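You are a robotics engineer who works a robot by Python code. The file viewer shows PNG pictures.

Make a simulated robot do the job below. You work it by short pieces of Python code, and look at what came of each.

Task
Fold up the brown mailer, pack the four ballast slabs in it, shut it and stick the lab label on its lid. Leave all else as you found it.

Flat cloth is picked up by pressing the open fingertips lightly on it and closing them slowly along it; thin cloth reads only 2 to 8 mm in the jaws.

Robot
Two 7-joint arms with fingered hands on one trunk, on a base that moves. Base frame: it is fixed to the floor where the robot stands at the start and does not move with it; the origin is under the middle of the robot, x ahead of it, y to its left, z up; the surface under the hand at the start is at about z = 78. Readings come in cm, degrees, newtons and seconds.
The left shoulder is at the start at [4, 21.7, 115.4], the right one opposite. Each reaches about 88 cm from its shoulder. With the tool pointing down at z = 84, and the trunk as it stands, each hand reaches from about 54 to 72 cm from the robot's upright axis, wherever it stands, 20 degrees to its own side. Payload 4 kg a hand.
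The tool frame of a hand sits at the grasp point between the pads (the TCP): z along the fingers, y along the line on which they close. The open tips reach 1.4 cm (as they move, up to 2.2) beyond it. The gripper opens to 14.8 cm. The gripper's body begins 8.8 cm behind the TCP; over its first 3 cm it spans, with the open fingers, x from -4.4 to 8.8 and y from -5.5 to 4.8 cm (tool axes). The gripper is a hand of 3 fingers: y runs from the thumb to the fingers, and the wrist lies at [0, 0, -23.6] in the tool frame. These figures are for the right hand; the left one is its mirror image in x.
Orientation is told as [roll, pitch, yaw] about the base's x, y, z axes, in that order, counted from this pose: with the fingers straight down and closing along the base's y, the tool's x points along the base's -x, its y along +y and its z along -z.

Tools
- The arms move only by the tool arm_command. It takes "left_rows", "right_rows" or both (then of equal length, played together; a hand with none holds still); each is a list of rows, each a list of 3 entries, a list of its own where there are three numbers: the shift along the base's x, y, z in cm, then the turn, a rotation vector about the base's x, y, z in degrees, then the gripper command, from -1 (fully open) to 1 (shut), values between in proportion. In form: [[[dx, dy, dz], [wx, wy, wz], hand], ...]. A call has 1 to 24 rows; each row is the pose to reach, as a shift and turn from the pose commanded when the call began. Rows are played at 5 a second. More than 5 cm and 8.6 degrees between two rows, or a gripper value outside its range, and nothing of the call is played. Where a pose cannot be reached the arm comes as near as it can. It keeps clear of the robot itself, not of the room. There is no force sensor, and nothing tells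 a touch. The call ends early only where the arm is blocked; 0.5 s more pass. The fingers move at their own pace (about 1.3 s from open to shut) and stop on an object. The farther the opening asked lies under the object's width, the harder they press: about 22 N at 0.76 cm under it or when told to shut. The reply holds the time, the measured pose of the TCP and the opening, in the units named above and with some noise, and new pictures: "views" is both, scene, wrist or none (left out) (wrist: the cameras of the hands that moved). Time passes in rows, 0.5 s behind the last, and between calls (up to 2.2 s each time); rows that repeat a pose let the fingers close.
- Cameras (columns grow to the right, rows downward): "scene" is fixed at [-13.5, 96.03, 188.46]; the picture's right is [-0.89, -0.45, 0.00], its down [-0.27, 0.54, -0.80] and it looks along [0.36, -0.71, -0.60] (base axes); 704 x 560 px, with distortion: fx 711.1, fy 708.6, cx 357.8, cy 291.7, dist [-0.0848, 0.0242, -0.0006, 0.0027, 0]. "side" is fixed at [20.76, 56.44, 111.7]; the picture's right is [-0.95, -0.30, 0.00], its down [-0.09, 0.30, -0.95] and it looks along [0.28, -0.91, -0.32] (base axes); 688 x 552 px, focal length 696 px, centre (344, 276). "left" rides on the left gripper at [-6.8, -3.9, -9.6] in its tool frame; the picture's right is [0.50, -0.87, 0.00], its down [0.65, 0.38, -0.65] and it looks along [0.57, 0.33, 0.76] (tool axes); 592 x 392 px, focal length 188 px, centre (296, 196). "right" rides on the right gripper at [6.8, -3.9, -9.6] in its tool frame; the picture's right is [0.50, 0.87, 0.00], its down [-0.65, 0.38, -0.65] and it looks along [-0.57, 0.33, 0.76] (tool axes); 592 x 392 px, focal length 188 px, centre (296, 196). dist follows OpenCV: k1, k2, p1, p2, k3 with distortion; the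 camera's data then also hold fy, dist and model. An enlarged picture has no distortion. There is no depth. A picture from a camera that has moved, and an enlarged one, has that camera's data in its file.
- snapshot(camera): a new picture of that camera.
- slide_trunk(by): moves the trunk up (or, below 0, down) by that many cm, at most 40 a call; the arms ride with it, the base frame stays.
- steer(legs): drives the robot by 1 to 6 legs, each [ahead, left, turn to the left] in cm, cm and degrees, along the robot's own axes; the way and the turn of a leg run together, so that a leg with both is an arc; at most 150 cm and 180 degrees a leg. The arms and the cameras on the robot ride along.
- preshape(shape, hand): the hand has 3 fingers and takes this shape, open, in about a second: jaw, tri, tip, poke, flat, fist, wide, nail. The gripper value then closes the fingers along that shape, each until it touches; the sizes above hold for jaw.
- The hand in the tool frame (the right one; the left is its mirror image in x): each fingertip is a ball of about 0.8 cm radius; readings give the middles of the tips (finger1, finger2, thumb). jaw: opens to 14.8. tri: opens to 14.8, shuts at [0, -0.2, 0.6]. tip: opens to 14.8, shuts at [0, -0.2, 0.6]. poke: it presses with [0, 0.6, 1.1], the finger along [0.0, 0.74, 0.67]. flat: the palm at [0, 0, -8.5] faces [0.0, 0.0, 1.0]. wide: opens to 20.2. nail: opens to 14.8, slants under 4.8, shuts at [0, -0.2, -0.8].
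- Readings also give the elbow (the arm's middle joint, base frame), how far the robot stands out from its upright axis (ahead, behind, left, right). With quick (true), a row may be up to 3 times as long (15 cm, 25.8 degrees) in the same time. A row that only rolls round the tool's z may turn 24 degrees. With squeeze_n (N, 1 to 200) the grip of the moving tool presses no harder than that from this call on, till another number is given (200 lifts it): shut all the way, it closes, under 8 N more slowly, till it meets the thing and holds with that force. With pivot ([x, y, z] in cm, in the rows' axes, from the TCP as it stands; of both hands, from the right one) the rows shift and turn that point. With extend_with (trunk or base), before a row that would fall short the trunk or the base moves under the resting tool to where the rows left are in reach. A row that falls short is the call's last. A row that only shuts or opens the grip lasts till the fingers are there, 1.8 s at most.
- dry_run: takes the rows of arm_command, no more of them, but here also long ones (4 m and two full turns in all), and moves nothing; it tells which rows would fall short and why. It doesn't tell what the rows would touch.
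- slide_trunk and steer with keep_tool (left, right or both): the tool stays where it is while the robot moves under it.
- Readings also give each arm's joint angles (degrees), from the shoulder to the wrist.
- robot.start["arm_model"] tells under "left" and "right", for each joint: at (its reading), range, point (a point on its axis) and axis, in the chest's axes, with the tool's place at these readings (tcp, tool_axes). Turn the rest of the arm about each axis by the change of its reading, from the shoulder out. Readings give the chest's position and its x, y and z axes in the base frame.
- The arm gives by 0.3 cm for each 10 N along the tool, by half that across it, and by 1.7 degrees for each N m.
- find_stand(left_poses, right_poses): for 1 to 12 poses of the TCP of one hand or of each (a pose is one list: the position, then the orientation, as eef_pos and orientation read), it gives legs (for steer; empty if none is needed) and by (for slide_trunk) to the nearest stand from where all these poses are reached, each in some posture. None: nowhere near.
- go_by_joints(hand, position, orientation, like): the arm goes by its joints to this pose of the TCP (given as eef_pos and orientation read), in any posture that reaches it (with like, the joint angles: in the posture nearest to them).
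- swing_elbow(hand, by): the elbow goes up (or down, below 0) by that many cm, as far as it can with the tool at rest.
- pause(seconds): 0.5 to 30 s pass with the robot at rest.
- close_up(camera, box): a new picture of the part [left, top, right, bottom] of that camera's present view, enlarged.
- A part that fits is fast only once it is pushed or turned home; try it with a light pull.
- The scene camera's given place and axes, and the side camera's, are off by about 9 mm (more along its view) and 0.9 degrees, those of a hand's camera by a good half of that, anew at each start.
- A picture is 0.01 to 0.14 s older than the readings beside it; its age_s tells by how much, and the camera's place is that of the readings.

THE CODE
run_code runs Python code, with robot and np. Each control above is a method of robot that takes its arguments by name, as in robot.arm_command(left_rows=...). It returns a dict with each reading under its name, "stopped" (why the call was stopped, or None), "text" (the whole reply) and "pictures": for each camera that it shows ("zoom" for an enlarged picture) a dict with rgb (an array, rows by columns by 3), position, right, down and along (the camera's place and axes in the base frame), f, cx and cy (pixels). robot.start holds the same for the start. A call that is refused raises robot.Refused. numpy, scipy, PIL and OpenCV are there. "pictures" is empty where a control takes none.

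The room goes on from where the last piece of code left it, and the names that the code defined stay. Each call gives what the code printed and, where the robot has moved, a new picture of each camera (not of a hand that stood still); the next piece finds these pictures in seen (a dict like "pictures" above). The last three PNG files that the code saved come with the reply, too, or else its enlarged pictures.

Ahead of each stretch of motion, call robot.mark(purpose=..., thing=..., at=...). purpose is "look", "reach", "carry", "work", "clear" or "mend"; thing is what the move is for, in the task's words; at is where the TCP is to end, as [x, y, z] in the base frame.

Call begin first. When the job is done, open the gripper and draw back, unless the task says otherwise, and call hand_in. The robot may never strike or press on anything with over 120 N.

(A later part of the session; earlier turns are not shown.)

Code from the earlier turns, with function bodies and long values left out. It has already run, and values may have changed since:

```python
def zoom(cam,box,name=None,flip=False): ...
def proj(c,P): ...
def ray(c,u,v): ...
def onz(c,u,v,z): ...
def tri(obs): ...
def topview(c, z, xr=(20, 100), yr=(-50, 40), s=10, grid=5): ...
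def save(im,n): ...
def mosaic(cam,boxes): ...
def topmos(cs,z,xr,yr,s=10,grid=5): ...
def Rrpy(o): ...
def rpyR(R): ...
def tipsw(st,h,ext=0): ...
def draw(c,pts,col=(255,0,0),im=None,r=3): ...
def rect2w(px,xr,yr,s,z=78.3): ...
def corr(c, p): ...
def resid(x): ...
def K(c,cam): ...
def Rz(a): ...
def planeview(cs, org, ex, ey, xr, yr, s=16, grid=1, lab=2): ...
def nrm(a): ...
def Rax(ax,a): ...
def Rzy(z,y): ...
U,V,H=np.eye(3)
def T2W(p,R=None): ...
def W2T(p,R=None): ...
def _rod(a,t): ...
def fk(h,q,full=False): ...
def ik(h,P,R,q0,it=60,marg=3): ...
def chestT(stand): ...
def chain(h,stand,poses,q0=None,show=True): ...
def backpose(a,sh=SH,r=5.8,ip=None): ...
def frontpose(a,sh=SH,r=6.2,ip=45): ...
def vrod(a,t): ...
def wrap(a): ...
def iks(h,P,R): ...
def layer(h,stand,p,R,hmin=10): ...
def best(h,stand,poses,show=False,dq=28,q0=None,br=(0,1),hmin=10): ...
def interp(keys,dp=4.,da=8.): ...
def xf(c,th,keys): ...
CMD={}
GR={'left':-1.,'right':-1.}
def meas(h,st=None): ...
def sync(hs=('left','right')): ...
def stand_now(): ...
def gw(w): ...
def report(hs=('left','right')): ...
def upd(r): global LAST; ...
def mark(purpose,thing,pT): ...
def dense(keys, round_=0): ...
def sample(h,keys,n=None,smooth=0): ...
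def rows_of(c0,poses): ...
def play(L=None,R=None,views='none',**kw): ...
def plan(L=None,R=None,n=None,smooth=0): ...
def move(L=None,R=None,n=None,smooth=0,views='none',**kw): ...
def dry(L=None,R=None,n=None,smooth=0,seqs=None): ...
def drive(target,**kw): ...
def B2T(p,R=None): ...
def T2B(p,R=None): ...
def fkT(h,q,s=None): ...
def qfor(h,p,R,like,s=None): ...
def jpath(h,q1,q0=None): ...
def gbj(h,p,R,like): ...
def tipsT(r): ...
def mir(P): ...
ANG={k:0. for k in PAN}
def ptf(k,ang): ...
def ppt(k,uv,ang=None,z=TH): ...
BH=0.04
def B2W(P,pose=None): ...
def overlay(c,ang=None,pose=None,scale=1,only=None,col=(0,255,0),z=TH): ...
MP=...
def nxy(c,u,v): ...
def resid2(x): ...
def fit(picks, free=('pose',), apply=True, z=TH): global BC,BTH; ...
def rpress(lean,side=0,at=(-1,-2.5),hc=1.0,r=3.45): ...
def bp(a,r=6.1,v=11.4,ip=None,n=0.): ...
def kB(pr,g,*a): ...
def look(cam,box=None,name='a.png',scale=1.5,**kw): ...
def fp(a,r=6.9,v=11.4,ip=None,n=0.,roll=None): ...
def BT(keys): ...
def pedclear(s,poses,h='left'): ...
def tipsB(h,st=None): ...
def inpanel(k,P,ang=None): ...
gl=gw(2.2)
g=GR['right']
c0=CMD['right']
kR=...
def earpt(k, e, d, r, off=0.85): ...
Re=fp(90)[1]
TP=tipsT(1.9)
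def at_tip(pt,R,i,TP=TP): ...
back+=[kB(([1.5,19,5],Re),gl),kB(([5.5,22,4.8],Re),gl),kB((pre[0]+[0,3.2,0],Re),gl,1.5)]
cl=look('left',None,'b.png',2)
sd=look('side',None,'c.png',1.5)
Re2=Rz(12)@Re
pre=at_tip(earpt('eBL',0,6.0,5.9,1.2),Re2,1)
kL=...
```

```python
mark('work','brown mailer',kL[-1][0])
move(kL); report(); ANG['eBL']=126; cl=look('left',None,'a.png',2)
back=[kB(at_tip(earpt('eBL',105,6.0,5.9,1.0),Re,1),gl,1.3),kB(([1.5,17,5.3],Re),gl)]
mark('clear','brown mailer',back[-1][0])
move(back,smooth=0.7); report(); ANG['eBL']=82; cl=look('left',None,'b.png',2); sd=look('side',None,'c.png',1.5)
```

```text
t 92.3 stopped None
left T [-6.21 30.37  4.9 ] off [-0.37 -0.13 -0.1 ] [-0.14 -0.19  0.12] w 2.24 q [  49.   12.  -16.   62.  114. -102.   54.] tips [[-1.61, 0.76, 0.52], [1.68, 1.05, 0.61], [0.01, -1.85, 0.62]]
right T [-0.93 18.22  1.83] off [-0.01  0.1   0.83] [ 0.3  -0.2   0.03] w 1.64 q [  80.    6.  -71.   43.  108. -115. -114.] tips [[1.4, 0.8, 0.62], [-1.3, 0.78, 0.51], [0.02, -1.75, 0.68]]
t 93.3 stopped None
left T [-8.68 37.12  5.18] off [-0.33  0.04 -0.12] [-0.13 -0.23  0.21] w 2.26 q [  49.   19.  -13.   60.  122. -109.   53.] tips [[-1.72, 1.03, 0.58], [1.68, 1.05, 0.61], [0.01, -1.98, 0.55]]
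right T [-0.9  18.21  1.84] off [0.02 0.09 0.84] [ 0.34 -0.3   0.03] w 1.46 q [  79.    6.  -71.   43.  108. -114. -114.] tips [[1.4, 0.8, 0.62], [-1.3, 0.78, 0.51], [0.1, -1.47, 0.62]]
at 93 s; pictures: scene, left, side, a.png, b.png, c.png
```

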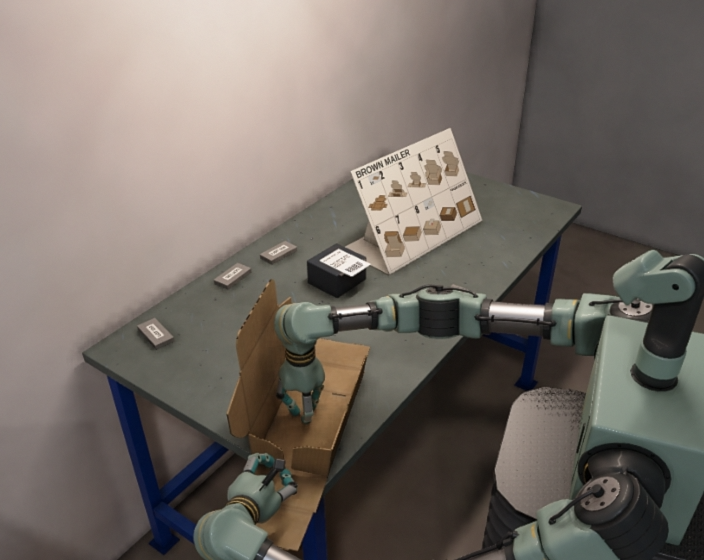

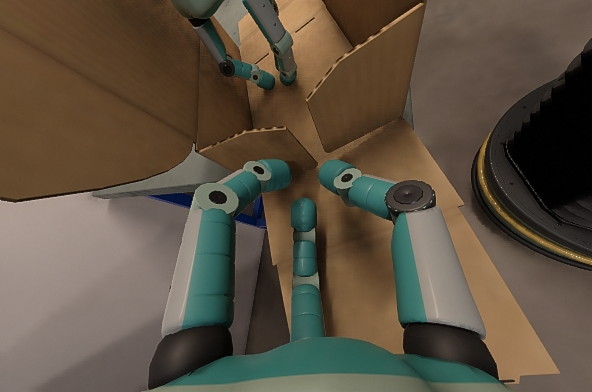

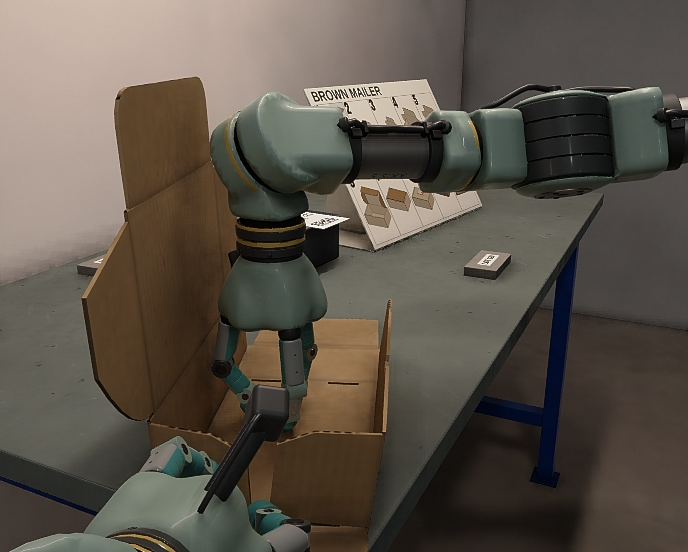

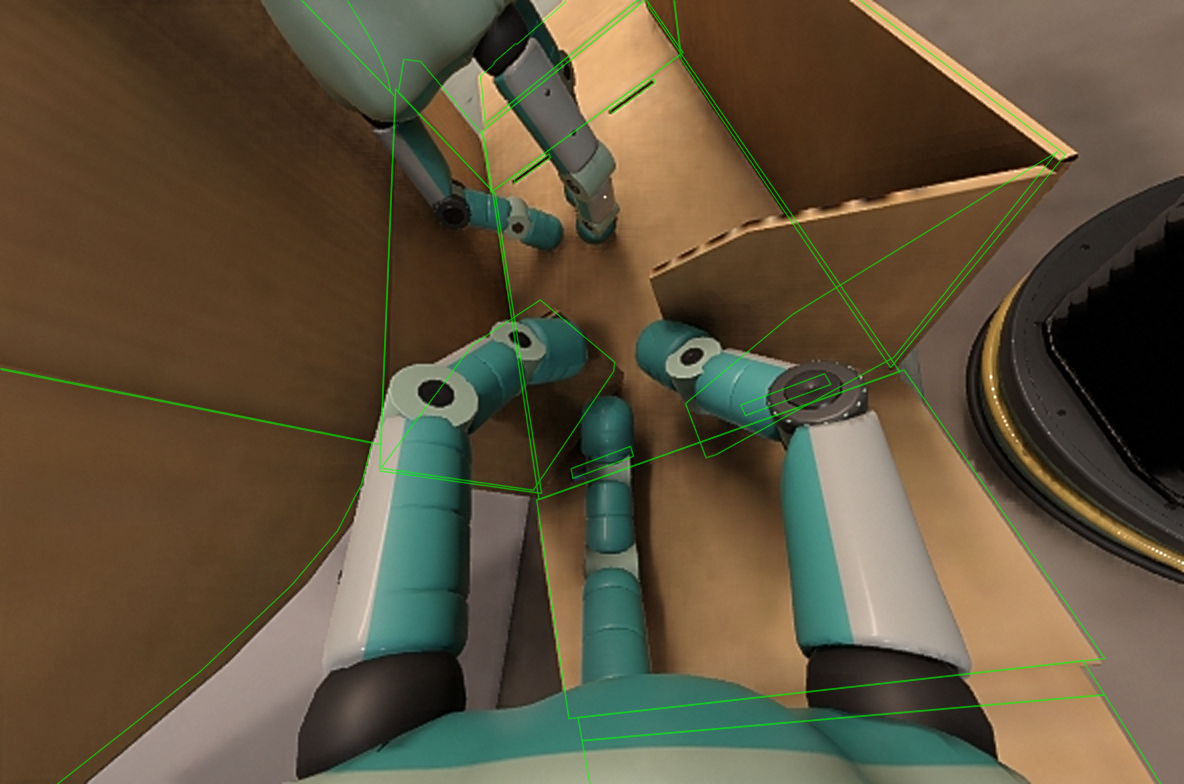

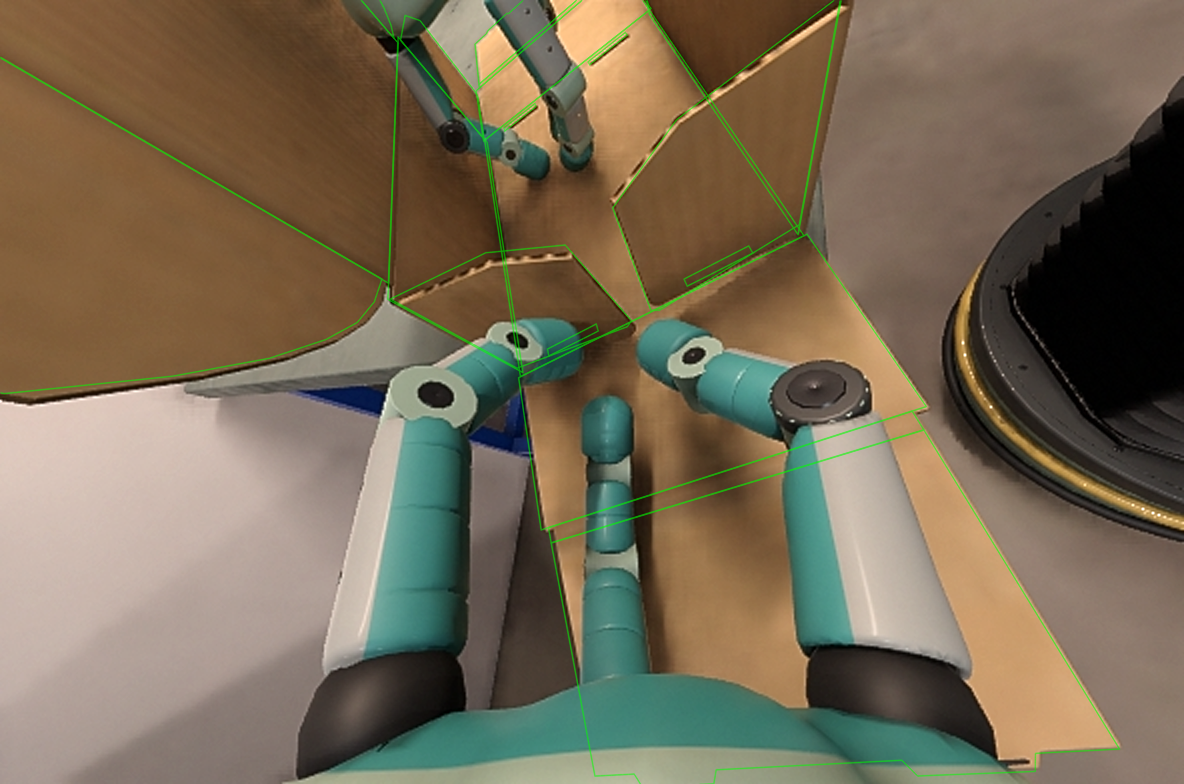

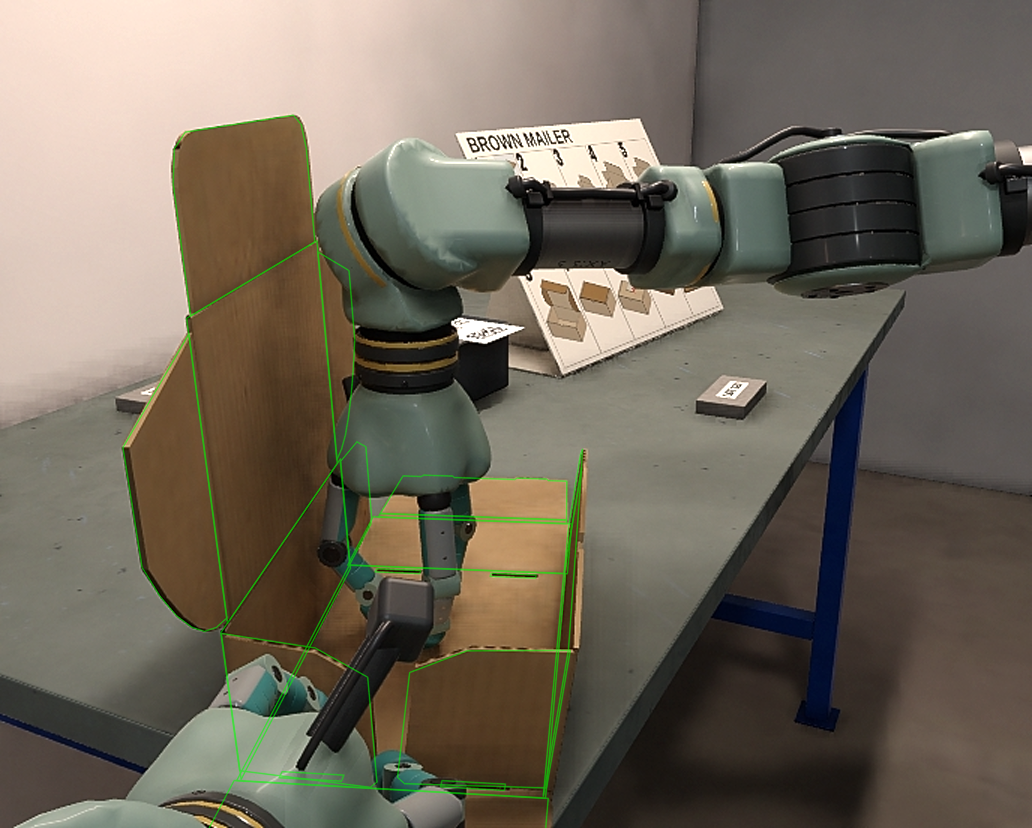

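```python
CMD['left']=(CMD['left'][0]+[-0.33,0,-0.08],CMD['left'][1])
def sidechain(to,psi):
    a=dict(ANG); a.update(oL=to,sL=psi*0.52,iL=psi*0.48); return a
def rollpose(to,psi,q,beta,w,sg=1):
    a=sidechain(to,psi); f=ppt('iL',(0,20.85+q),a,z=-0.85)[0]+[0,0,BH]
    b=np.radians(beta); z=-np.array([0,np.cos(b),np.sin(b)]); y=np.array([0,-np.sin(b),np.cos(b)]); r=(w+1.6)/2
    p=f-y*r/2-z*0.6; th_=f-y*1.5*r; M=np.diag([1,sg,1])
    return (M@p,Rzy(M@z,M@y)),f,th_
RP_=[(0,0,5.6,8,7.4),(10,20,5.6,16,7.4),(30,30,5.6,28,7.4),(50,30,5.6,38,7.4),(70,30,5.5,47,7.4),(89,32,5.3,54,7.4),(90,45,5.1,56,7.4),(90,60,4.9,57,7.4),(90,75,4.7,59,7.4),(90,90,4.6,64,7.4),(90,105,4.8,73,7.4),(90,118,4.7,80,6.8),(90,132,4.4,83,5.7),(90,146,4.2,83,4.6),(90,160,4.0,83,3.4),(90,172,3.8,83,2.4),(90,180,3.8,83,1.8)]
for x in RP_:
    pr_,f,t_=rollpose(*x); print(x,'tcp',pr_[0],'fingers',f[1:],'thumb',t_[1:])
nud=at_tip(ppt('F',(-7.65-6.6,10.5),dict(ANG,F=93),z=-0.9)[0],Re,1); print(nud[0])
p0_,R0s=rollpose(*RP_[0])[0]
kN=[kB(([-10.5,16.5,5.6],Re),gl),kB((nud[0]+[-2,0.8,0],Re),gl,1.3),kB(nud,gl,3),kB((nud[0]+[-2.3,2.5,0],Re),gl,1.5)]
kU=[kB(([-15,26,1.5],Rzy(-V-.2*H,H+.6*U)),gw(5)),kB(([-12,29,-5.2],R0s),gw(7.4)),kB((p0_+[0,0.5,-1.8],R0s),gw(7.4))]
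kA=[kB(rollpose(*x)[0],gw(x[4]),1.3) for x in RP_]
dry(kN+kU,smooth=0.6)
print(best('left',stand_now(),interp([k[:2] for k in kN+kU+kA]),show=4,br=(1,)))
print(pedclear(stand_now(),interp([k[:2] for k in kN+kU])))
```

```text
(0, 0, 5.6, 8, 7.4) tcp [ 0.   27.36 -2.95] fingers [26.45 -0.81] thumb [27.39 -7.49]
(10, 20, 5.6, 16, 7.4) tcp [ 0.   27.21  1.81] fingers [26.02  3.81] thumb [27.88 -2.68]
(30, 30, 5.6, 28, 7.4) tcp [ 0.   24.75  7.49] fingers [23.17  9.2 ] thumb [26.34  3.24]
(50, 30, 5.6, 38, 7.4) tcp [ 0.   21.25 11.14] fingers [19.39 12.54] thumb [23.55  7.22]
(70, 30, 5.5, 47, 7.4) tcp [ 0.   16.77 13.2 ] fingers [14.72 14.29] thumb [19.66  9.69]
(89, 32, 5.3, 54, 7.4) tcp [ 0.   12.04 13.4 ] fingers [ 9.87 14.23] thumb [15.33 10.27]
(90, 45, 5.1, 56, 7.4) tcp [ 0.   10.81 12.69] fingers [ 8.61 13.45] thumb [14.21  9.68]
(90, 60, 4.9, 57, 7.4) tcp [ 0.    9.91 11.69] fingers [ 7.69 12.41] thumb [13.35  8.73]
(90, 75, 4.7, 59, 7.4) tcp [ 0.    9.32 10.58] fingers [ 7.08 11.22] thumb [12.87  7.75]
(90, 90, 4.6, 64, 7.4) tcp [0.   8.99 9.53] fingers [6.7  9.98] thumb [12.77  7.02]
(90, 105, 4.8, 73, 7.4) tcp [0.   8.68 8.54] fingers [6.36 8.63] thumb [12.81  6.65]
(90, 118, 4.7, 80, 6.8) tcp [0.   8.77 7.74] fingers [6.6  7.52] thumb [12.8   6.42]
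(90, 132, 4.4, 83, 5.7) tcp [0.   9.13 6.94] fingers [7.24 6.56] thumb [12.68  5.9 ]
(90, 146, 4.2, 83, 4.6) tcp [0.   9.6  6.17] fingers [7.98 5.76] thumb [12.6  5.2]
(90, 160, 4.0, 83, 3.4) tcp [ 0.   10.15  5.63] fingers [8.84 5.19] thumb [12.56  4.73]
(90, 172, 3.8, 83, 2.4) tcp [ 0.   10.69  5.39] fingers [9.63 4.91] thumb [12.6   4.55]
(90, 180, 3.8, 83, 1.8) tcp [ 0.   11.06  5.18] fingers [10.15  4.69] thumb [12.68  4.38]
[-9.28 11.74  5.53]
23 rows; left hand would fall short: row 23 (row 23: the arm is stretched; short by 2.5 cm and 0.0 degrees; the last pose is in reach with the trunk moved by -5.0 cm; with extend_with the robot looks for a place from which the rows are in reach)
left fingertips at the last pose, as now bent (base frame): [[34.3, 31.8, 74.1], [37.6, 32.6, 74.1], [35.9, 32.6, 71.1]]
out of reach 20 [-13.67  46.67  -4.75]
-180
17.834619754019137
at 93 s; pictures: scene, side
```

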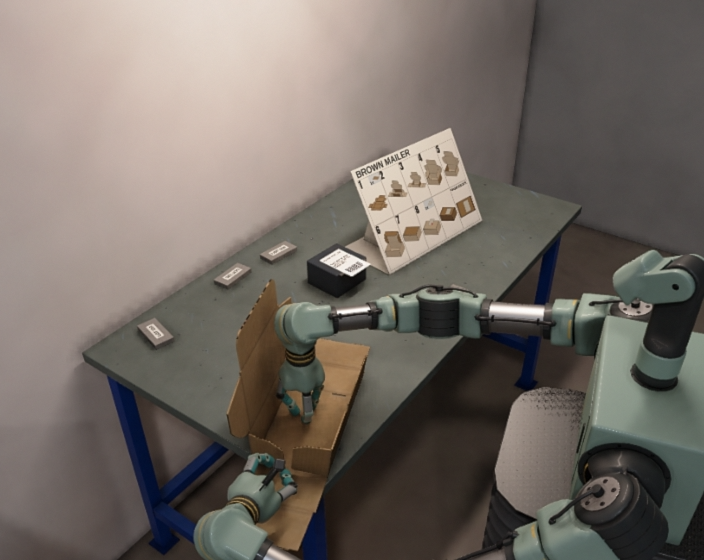

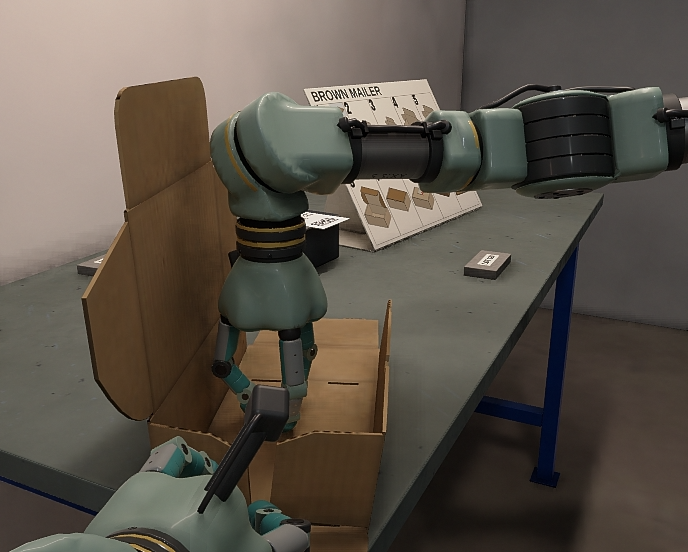

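```python
def rollkey(x,sg=1,yaw0=24):
    (p,R),f,t_=rollpose(*x,sg=sg); k=max(0,1-x[0]/70); Ry=Rz(sg*yaw0*k); f=f*[1,sg,1]
    return f+Ry@(p-f)+[-1.5*k,-0.4*k*sg,0],Ry@R
p0_,R0s=rollkey(RP_[0])
kU=[kB(([-15.5,24,2],Rz(15)@Rzy(-V-.2*H,H+.7*U)),gw(5)),kB(([-13,27,-5.0],R0s),gw(7.4)),kB((p0_+[0,0.3,-1.6],R0s),gw(7.4))]
kA=[kB(rollkey(x),gw(x[4]),1.3) for x in RP_]
dry(kN+kU,smooth=0.6)
print(best('left',stand_now(),interp([k[:2] for k in kN+kU+kA]),show=4,br=(1,)))
```

```text
22 rows; every row is in reach
left fingertips at the last pose, as now bent (base frame): [[33.2, 30.2, 74.3], [35.9, 32.3, 74.3], [34.3, 31.6, 71.3]]
0 [-19.4  32.3   5.6] [ 32.  30. -17.  96. 123. -96.  66.] m 41 el [-53.  53.   5.]
4 [-19.5  29.8   5.5] [ 35.  36. -31. 100. 121. -80.  61.] m 43 el [-53.  56.   7.]
8 [-23.7  34.2   3.5] [ 23.  50. -32. 108. 122. -54.  14.] m 36 el [-62.  60.   9.]
12 [-26.5  38.2   0.6] [  3.  37.  -5. 105. 126. -68. -21.] m 38 el [-68.  54.   2.]
16 [-25.5  41.2  -5. ] [  0.  34.  -5.  94. 130. -63. -66.] m 34 el [-69.  52.   0.]
20 [-15.1  45.1  -3. ] [ 21.  27.  -4.  72. 128. -77. -61.] m 34 el [-57.  51.   1.]
24 [-13.6  43.1   7.5] [ 40.  36. -18.  84. 120. -91. -26.] m 44 el [-52.  57.   9.]
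28 [-9.7 36.3 13.2] [  65.   27.  -37.   73.  124. -112.  -12.] m 40 el [-41.  54.  19.]
32 [-7.2 29.9 11.7] [  75.   22.  -58.   69.  120. -102.   -9.] m 44 el [-37.  51.  23.]
36 [-6.7 28.8  8.5] [ 86.  16. -80.  63. 123. -99.  -7.] m 39 el [-34.  47.  28.]
40 [-7.3 30.2  5.6] [  88.   12.  -88.   59.  123. -101.   -5.] m 35 el [-33.  45.  29.]
42 [-7.6 31.   5.2] [  87.   13.  -88.   60.  123. -101.   -6.] m 36 el [-34.  46.  29.]
33.6839026129182
at 93 s; pictures: scene, side
```

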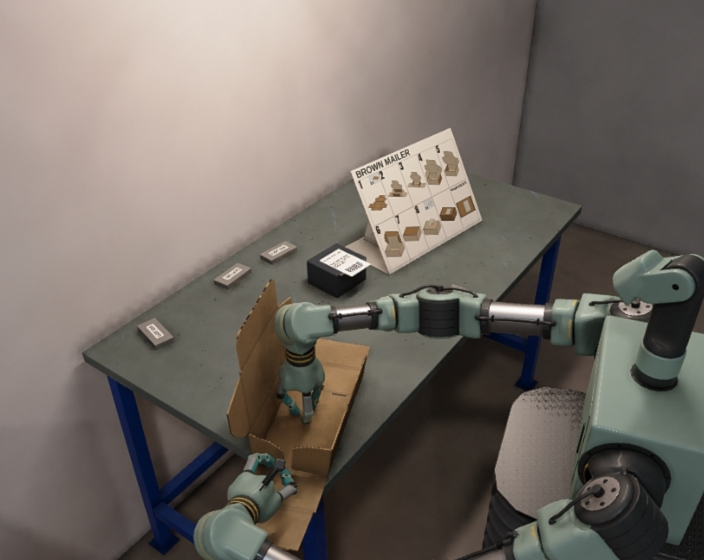

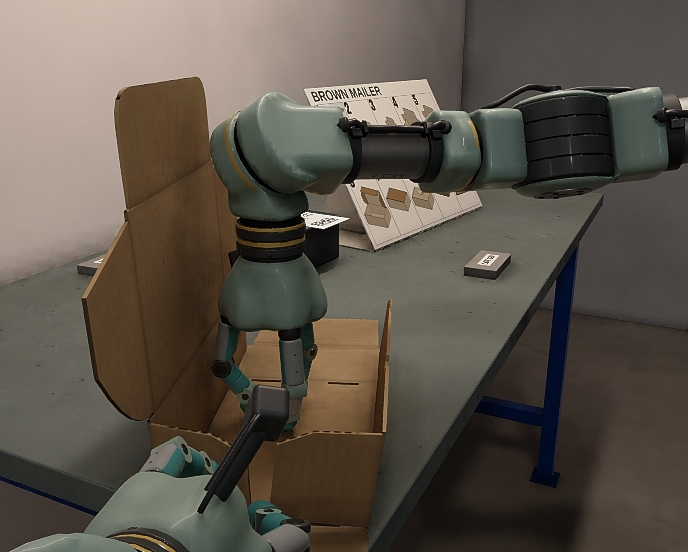

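```python
kU=[kB(([-15.5,24,2],Rz(15)@Rzy(-V-.2*H,H+.7*U)),gw(5)),kB(([-13.5,27,-5.8],R0s),gw(7.4)),kB((p0_+[0,0.3,-2.4],R0s),gw(7.4))]
mark('work','brown mailer',kN[2][0])
move(kN[:3],smooth=0.4)
mark('reach','brown mailer',kU[-1][0])
move(kN[3:]+kU,smooth=0.6); report()
ANG['F']=88; sd=look('side',None,'c.png',1.5)
mark('work','brown mailer',kA[5][0])
move(kA[:6]); report()
ANG.update(sidechain(89,32)); cl=look('left',None,'a.png',2); sd2=look('side',None,'b.png',1.5)
```

```text
t 99.3 stopped None
left T [-15.2   45.34  -5.35] off [-0.03 -0.02  0.  ] [ 0.   -0.57 -0.15] w 7.3 q [  26.    7.   30.   68.  111. -111.  -51.] tips [[-3.84, 2.17, 0.6], [3.81, 2.25, 0.62], [0.03, -4.37, 0.59]]
right T [-0.77 18.16  1.83] off [0.15 0.04 0.83] [ 0.13 -0.59  0.03] w 1.42 q [  80.    5.  -71.   43.  108. -114. -114.] tips [[1.33, 0.84, 0.66], [-1.36, 0.88, 0.66], [0.01, -1.69, 0.61]]
t 101.8 stopped None
left T [-8.   31.92 13.43] off [-0.04 -0.    0.03] [ 0.26 -0.11 -0.25] w 7.3 q [  64.   12.  -23.   72.  116. -135.    5.] tips [[-3.87, 2.36, 0.63], [3.81, 2.25, 0.62], [-0.02, -4.48, 0.68]]
right T [-0.79 18.15  1.81] off [0.13 0.03 0.81] [ 0.19 -0.46  0.03] w 1.57 q [  80.    6.  -71.   43.  108. -115. -114.] tips [[1.33, 0.84, 0.66], [-1.36, 0.88, 0.66], [-0.03, -1.5, 0.5]]
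at 102 s; pictures: scene, left, side, c.png, a.png, b.png
```

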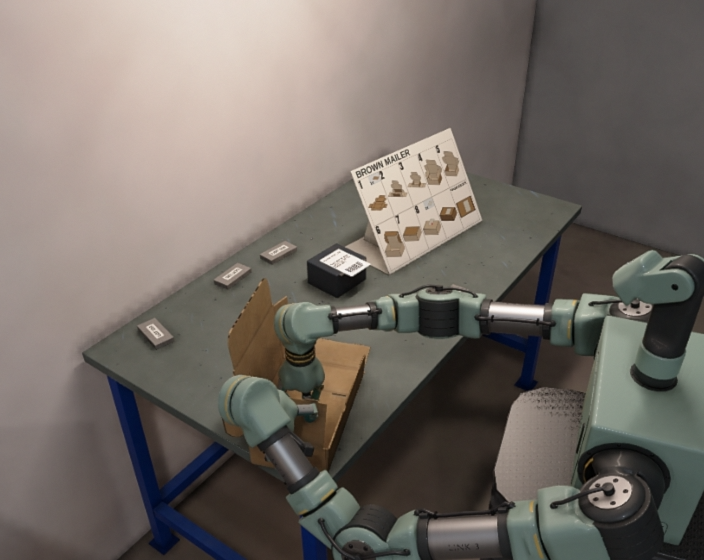

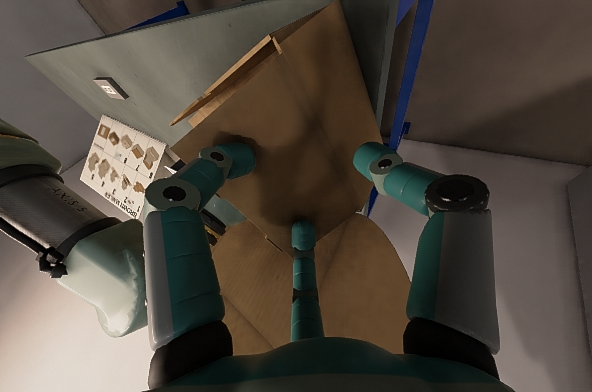

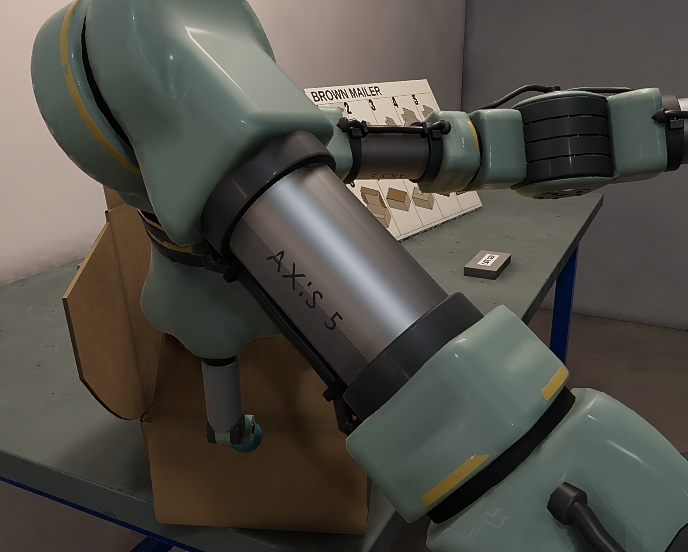

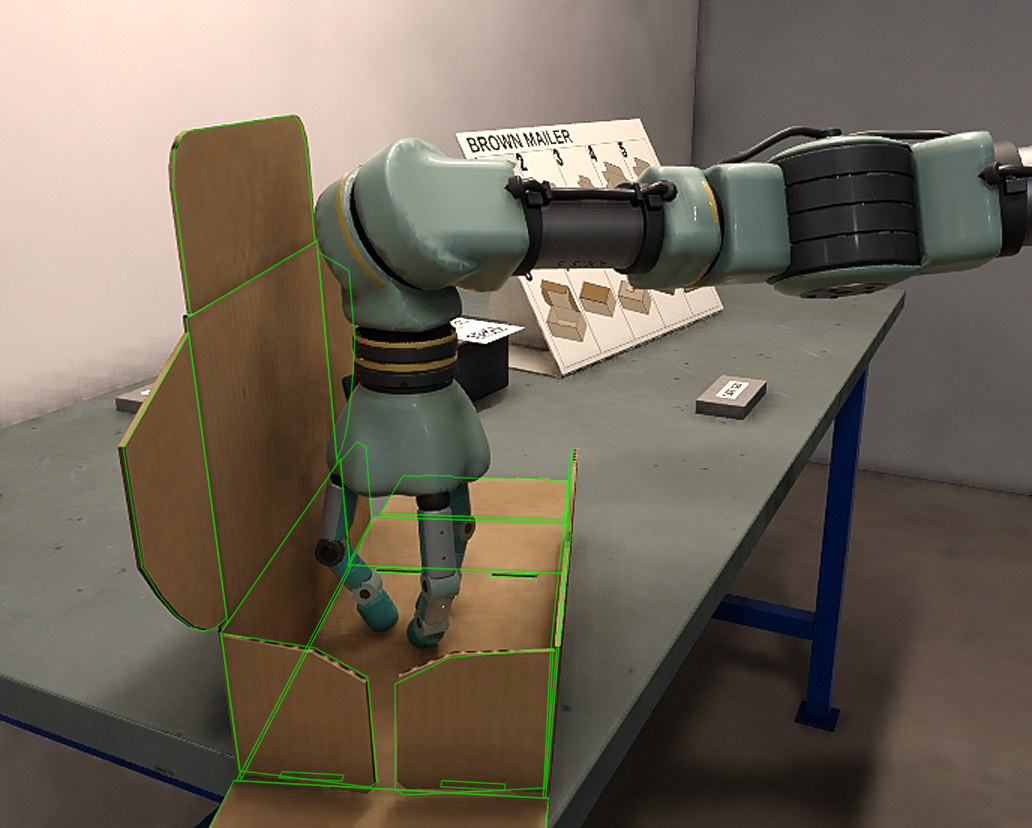

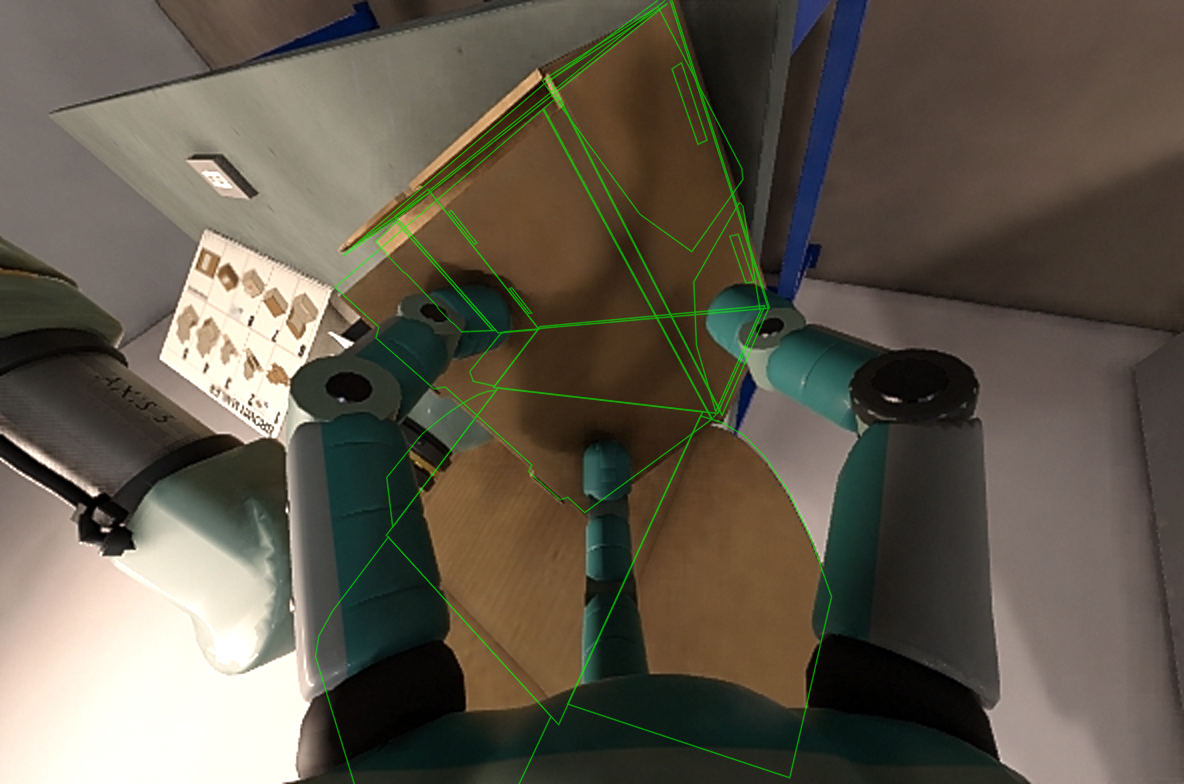

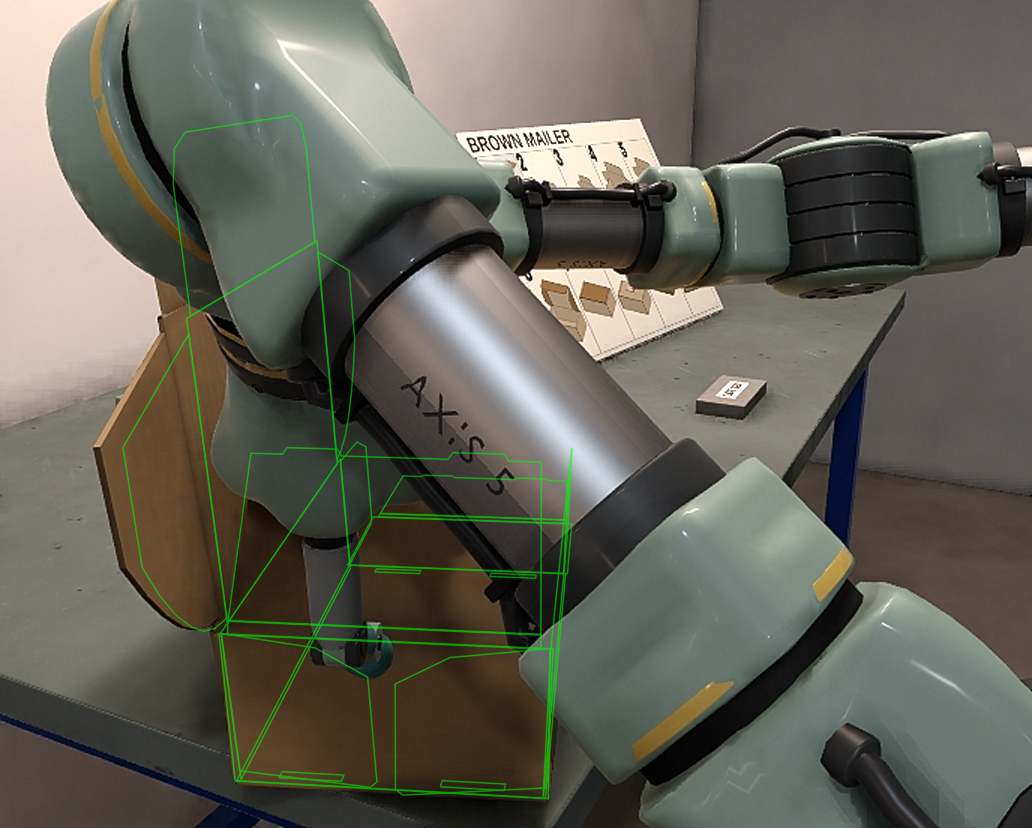

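```python
ANG.update(eFL=90,eBL=90,B=85.5)
cr=look('right',[180,180,480,340],'a.png',2)
mark('work','brown mailer',kA[12][0])
dry(kA[6:13])
```

```text
6 rows; every row is in reach
left fingertips at the last pose, as now bent (base frame): [[36.5, 11.5, 84.5], [44.1, 13.2, 84.5], [38.8, 18.9, 83.7]]
at 102 s; pictures: scene, side, a.png
```

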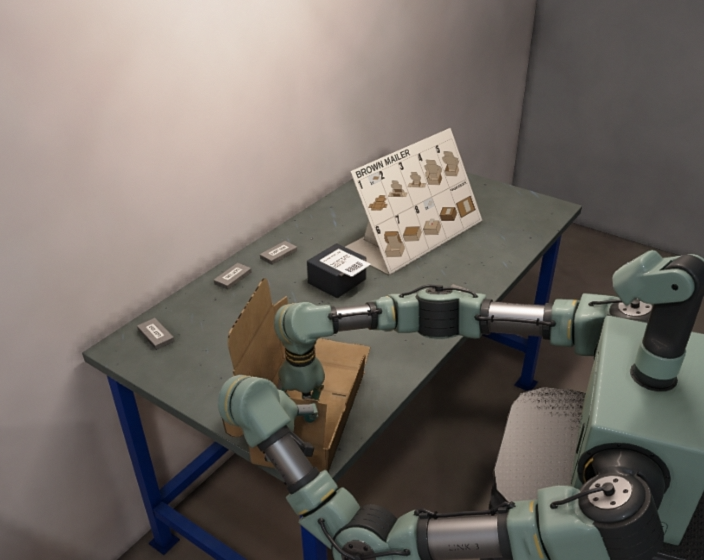

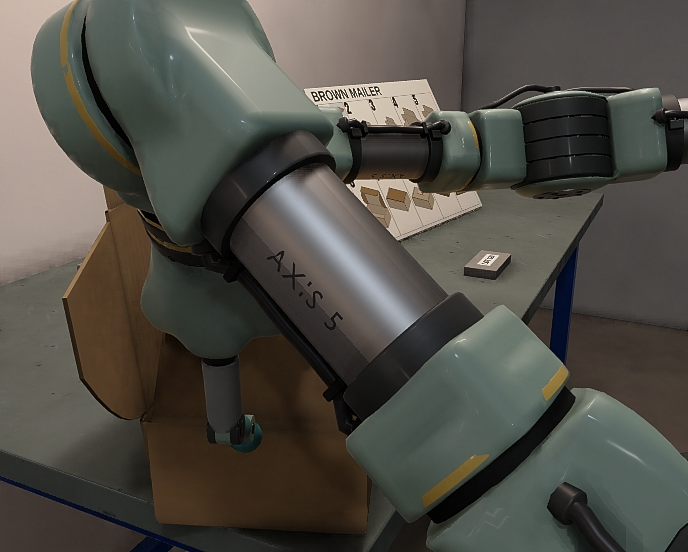

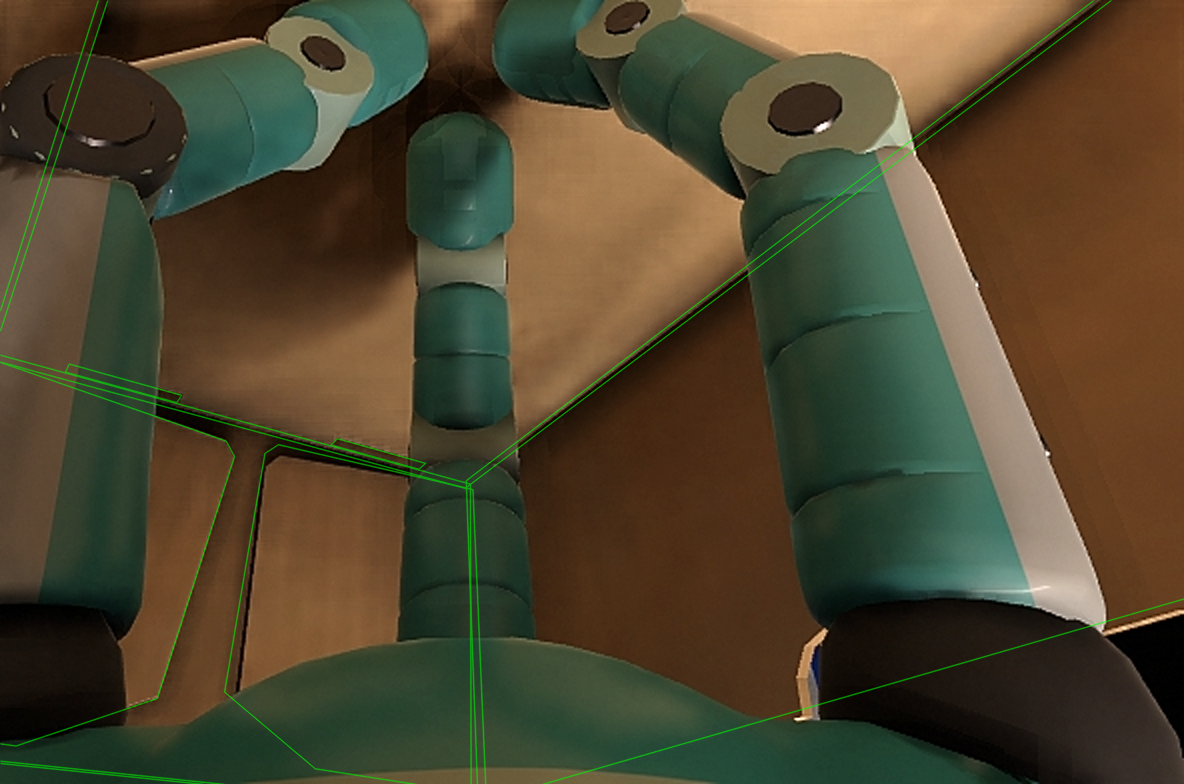

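```python
ANG['F']=85.5
kB2=[k[:3]+(2.2,) for k in kA[6:13]]
move(kB2); report()
ANG.update(sidechain(90,132)); cl=look('left',None,'a.png',2); cr=look('right',[180,180,480,340],'b.png',2)
```

```text
t 103.8 stopped None
left T [-6.86 29.57  7.19] off [0.04 0.37 0.25] [0.6  0.12 0.05] w 4.5 q [  71.    1.  -41.   58.  105. -143.   11.] tips [[-1.45, 0.9, 0.01], [1.23, 0.92, 0.01], [0.02, -3.05, 0.36]]
right T [-0.8  18.13  1.8 ] off [0.12 0.01 0.8 ] [ 0.   -0.54 -0.07] w 1.6 q [  80.    5.  -71.   43.  108. -114. -114.] tips [[1.33, 0.84, 0.66], [-1.38, 0.73, 0.6], [-0.03, -1.5, 0.5]]
at 104 s; pictures: scene, left, side, a.png, b.png
```

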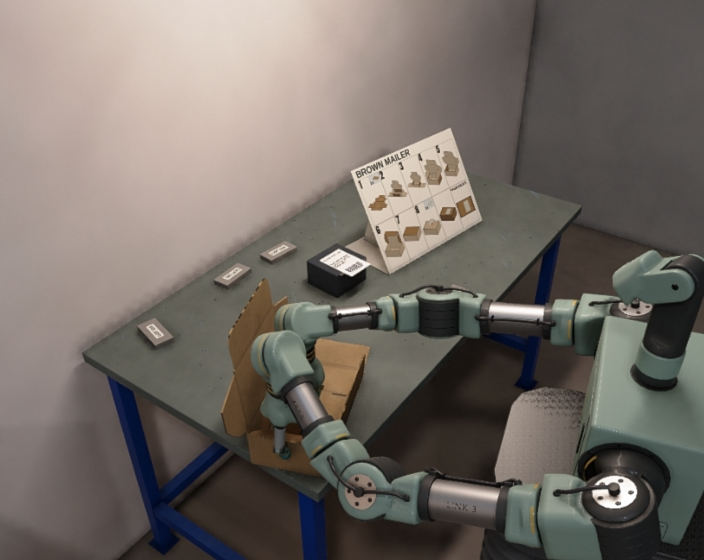

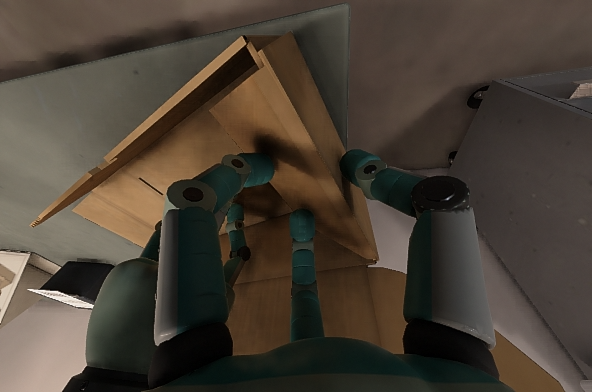

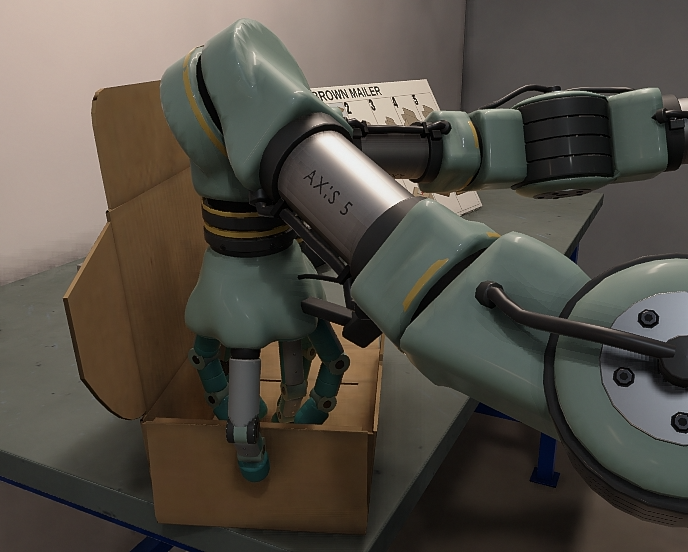

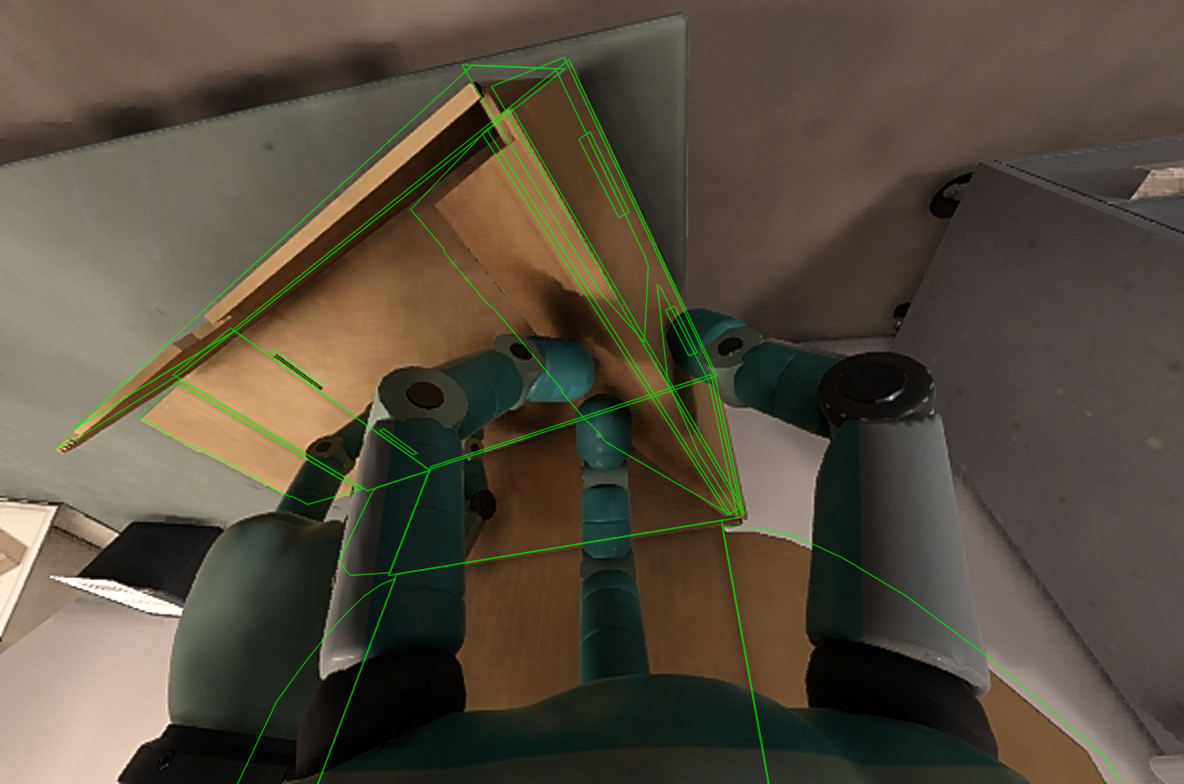

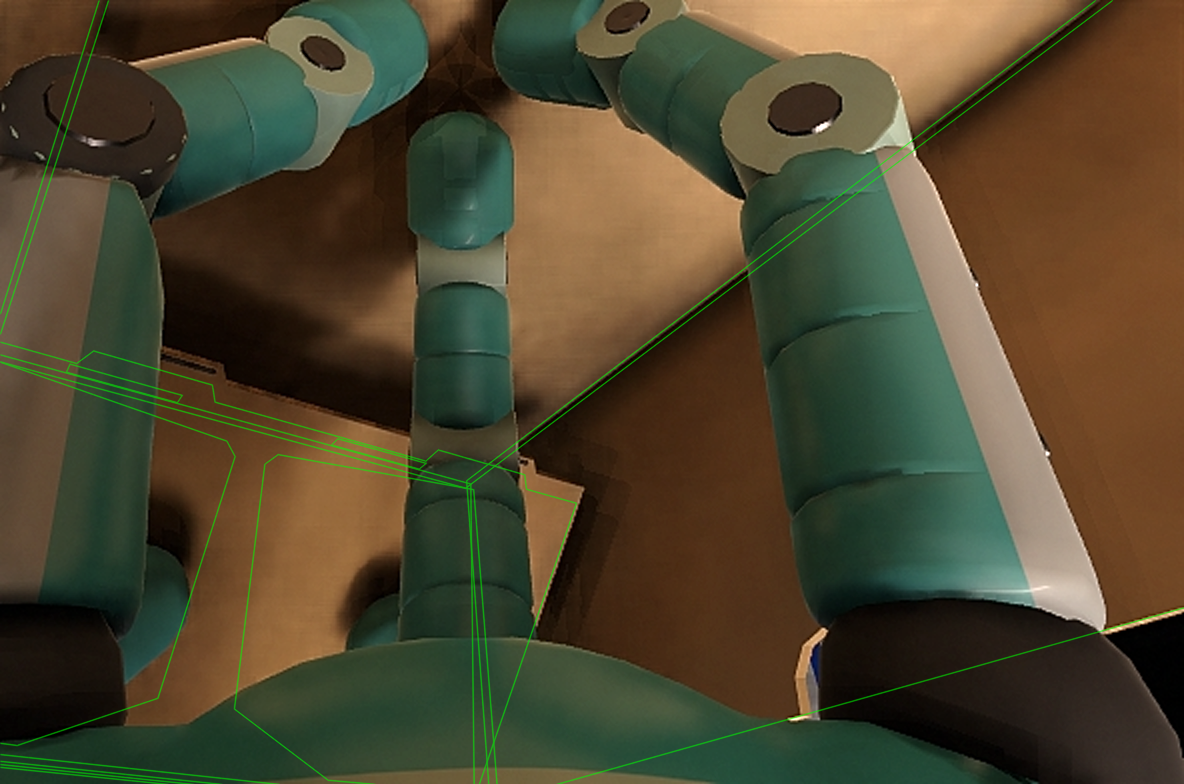

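```python
kC=[]
for x,w in zip(RP_[13:],(4.2,3.0,1.8,0.6)):
    p_,R_=rollkey(x); kC.append(kB((p_+[0,0.1,-0.6],R_),gw(w),4))
mark('work','brown mailer',kC[-1][0])
l=sample('left',kC,5); play(l+[l[-1]]); report()
ANG.update(sidechain(90,180)); ANG['F']=87; cl=look('left',None,'a.png',2); cr=look('right',[200,205,330,291],'b.png',2); cr0=zoom('right',[200,205,330,291],'c.png')
print(tipsB('left'))
```

```text
t 105.8 stopped None
left T [-7.33 30.53  5.67] off [ 0.31 -0.57  1.09] [-0.1  -0.57 -0.25] w 3.35 q [  68.    3.  -39.   60.  104. -143.   10.] tips [[-0.64, 1.09, -0.09], [0.6, 1.04, -0.14], [-0.01, -2.0, 0.16]]
right T [-0.85 18.07  1.86] off [ 0.07 -0.05  0.86] [ 0.37 -0.39 -0.07] w 1.61 q [  80.    5.  -71.   43.  108. -114. -114.] tips [[1.28, 0.7, 0.56], [-1.34, 0.77, 0.56], [-0.03, -1.5, 0.5]]
[[-0.56  9.45  5.89]
 [ 0.68  9.5   5.95]
 [ 0.09 12.48  5.26]]
at 106 s; pictures: scene, left, side, a.png, b.png, c.png
```

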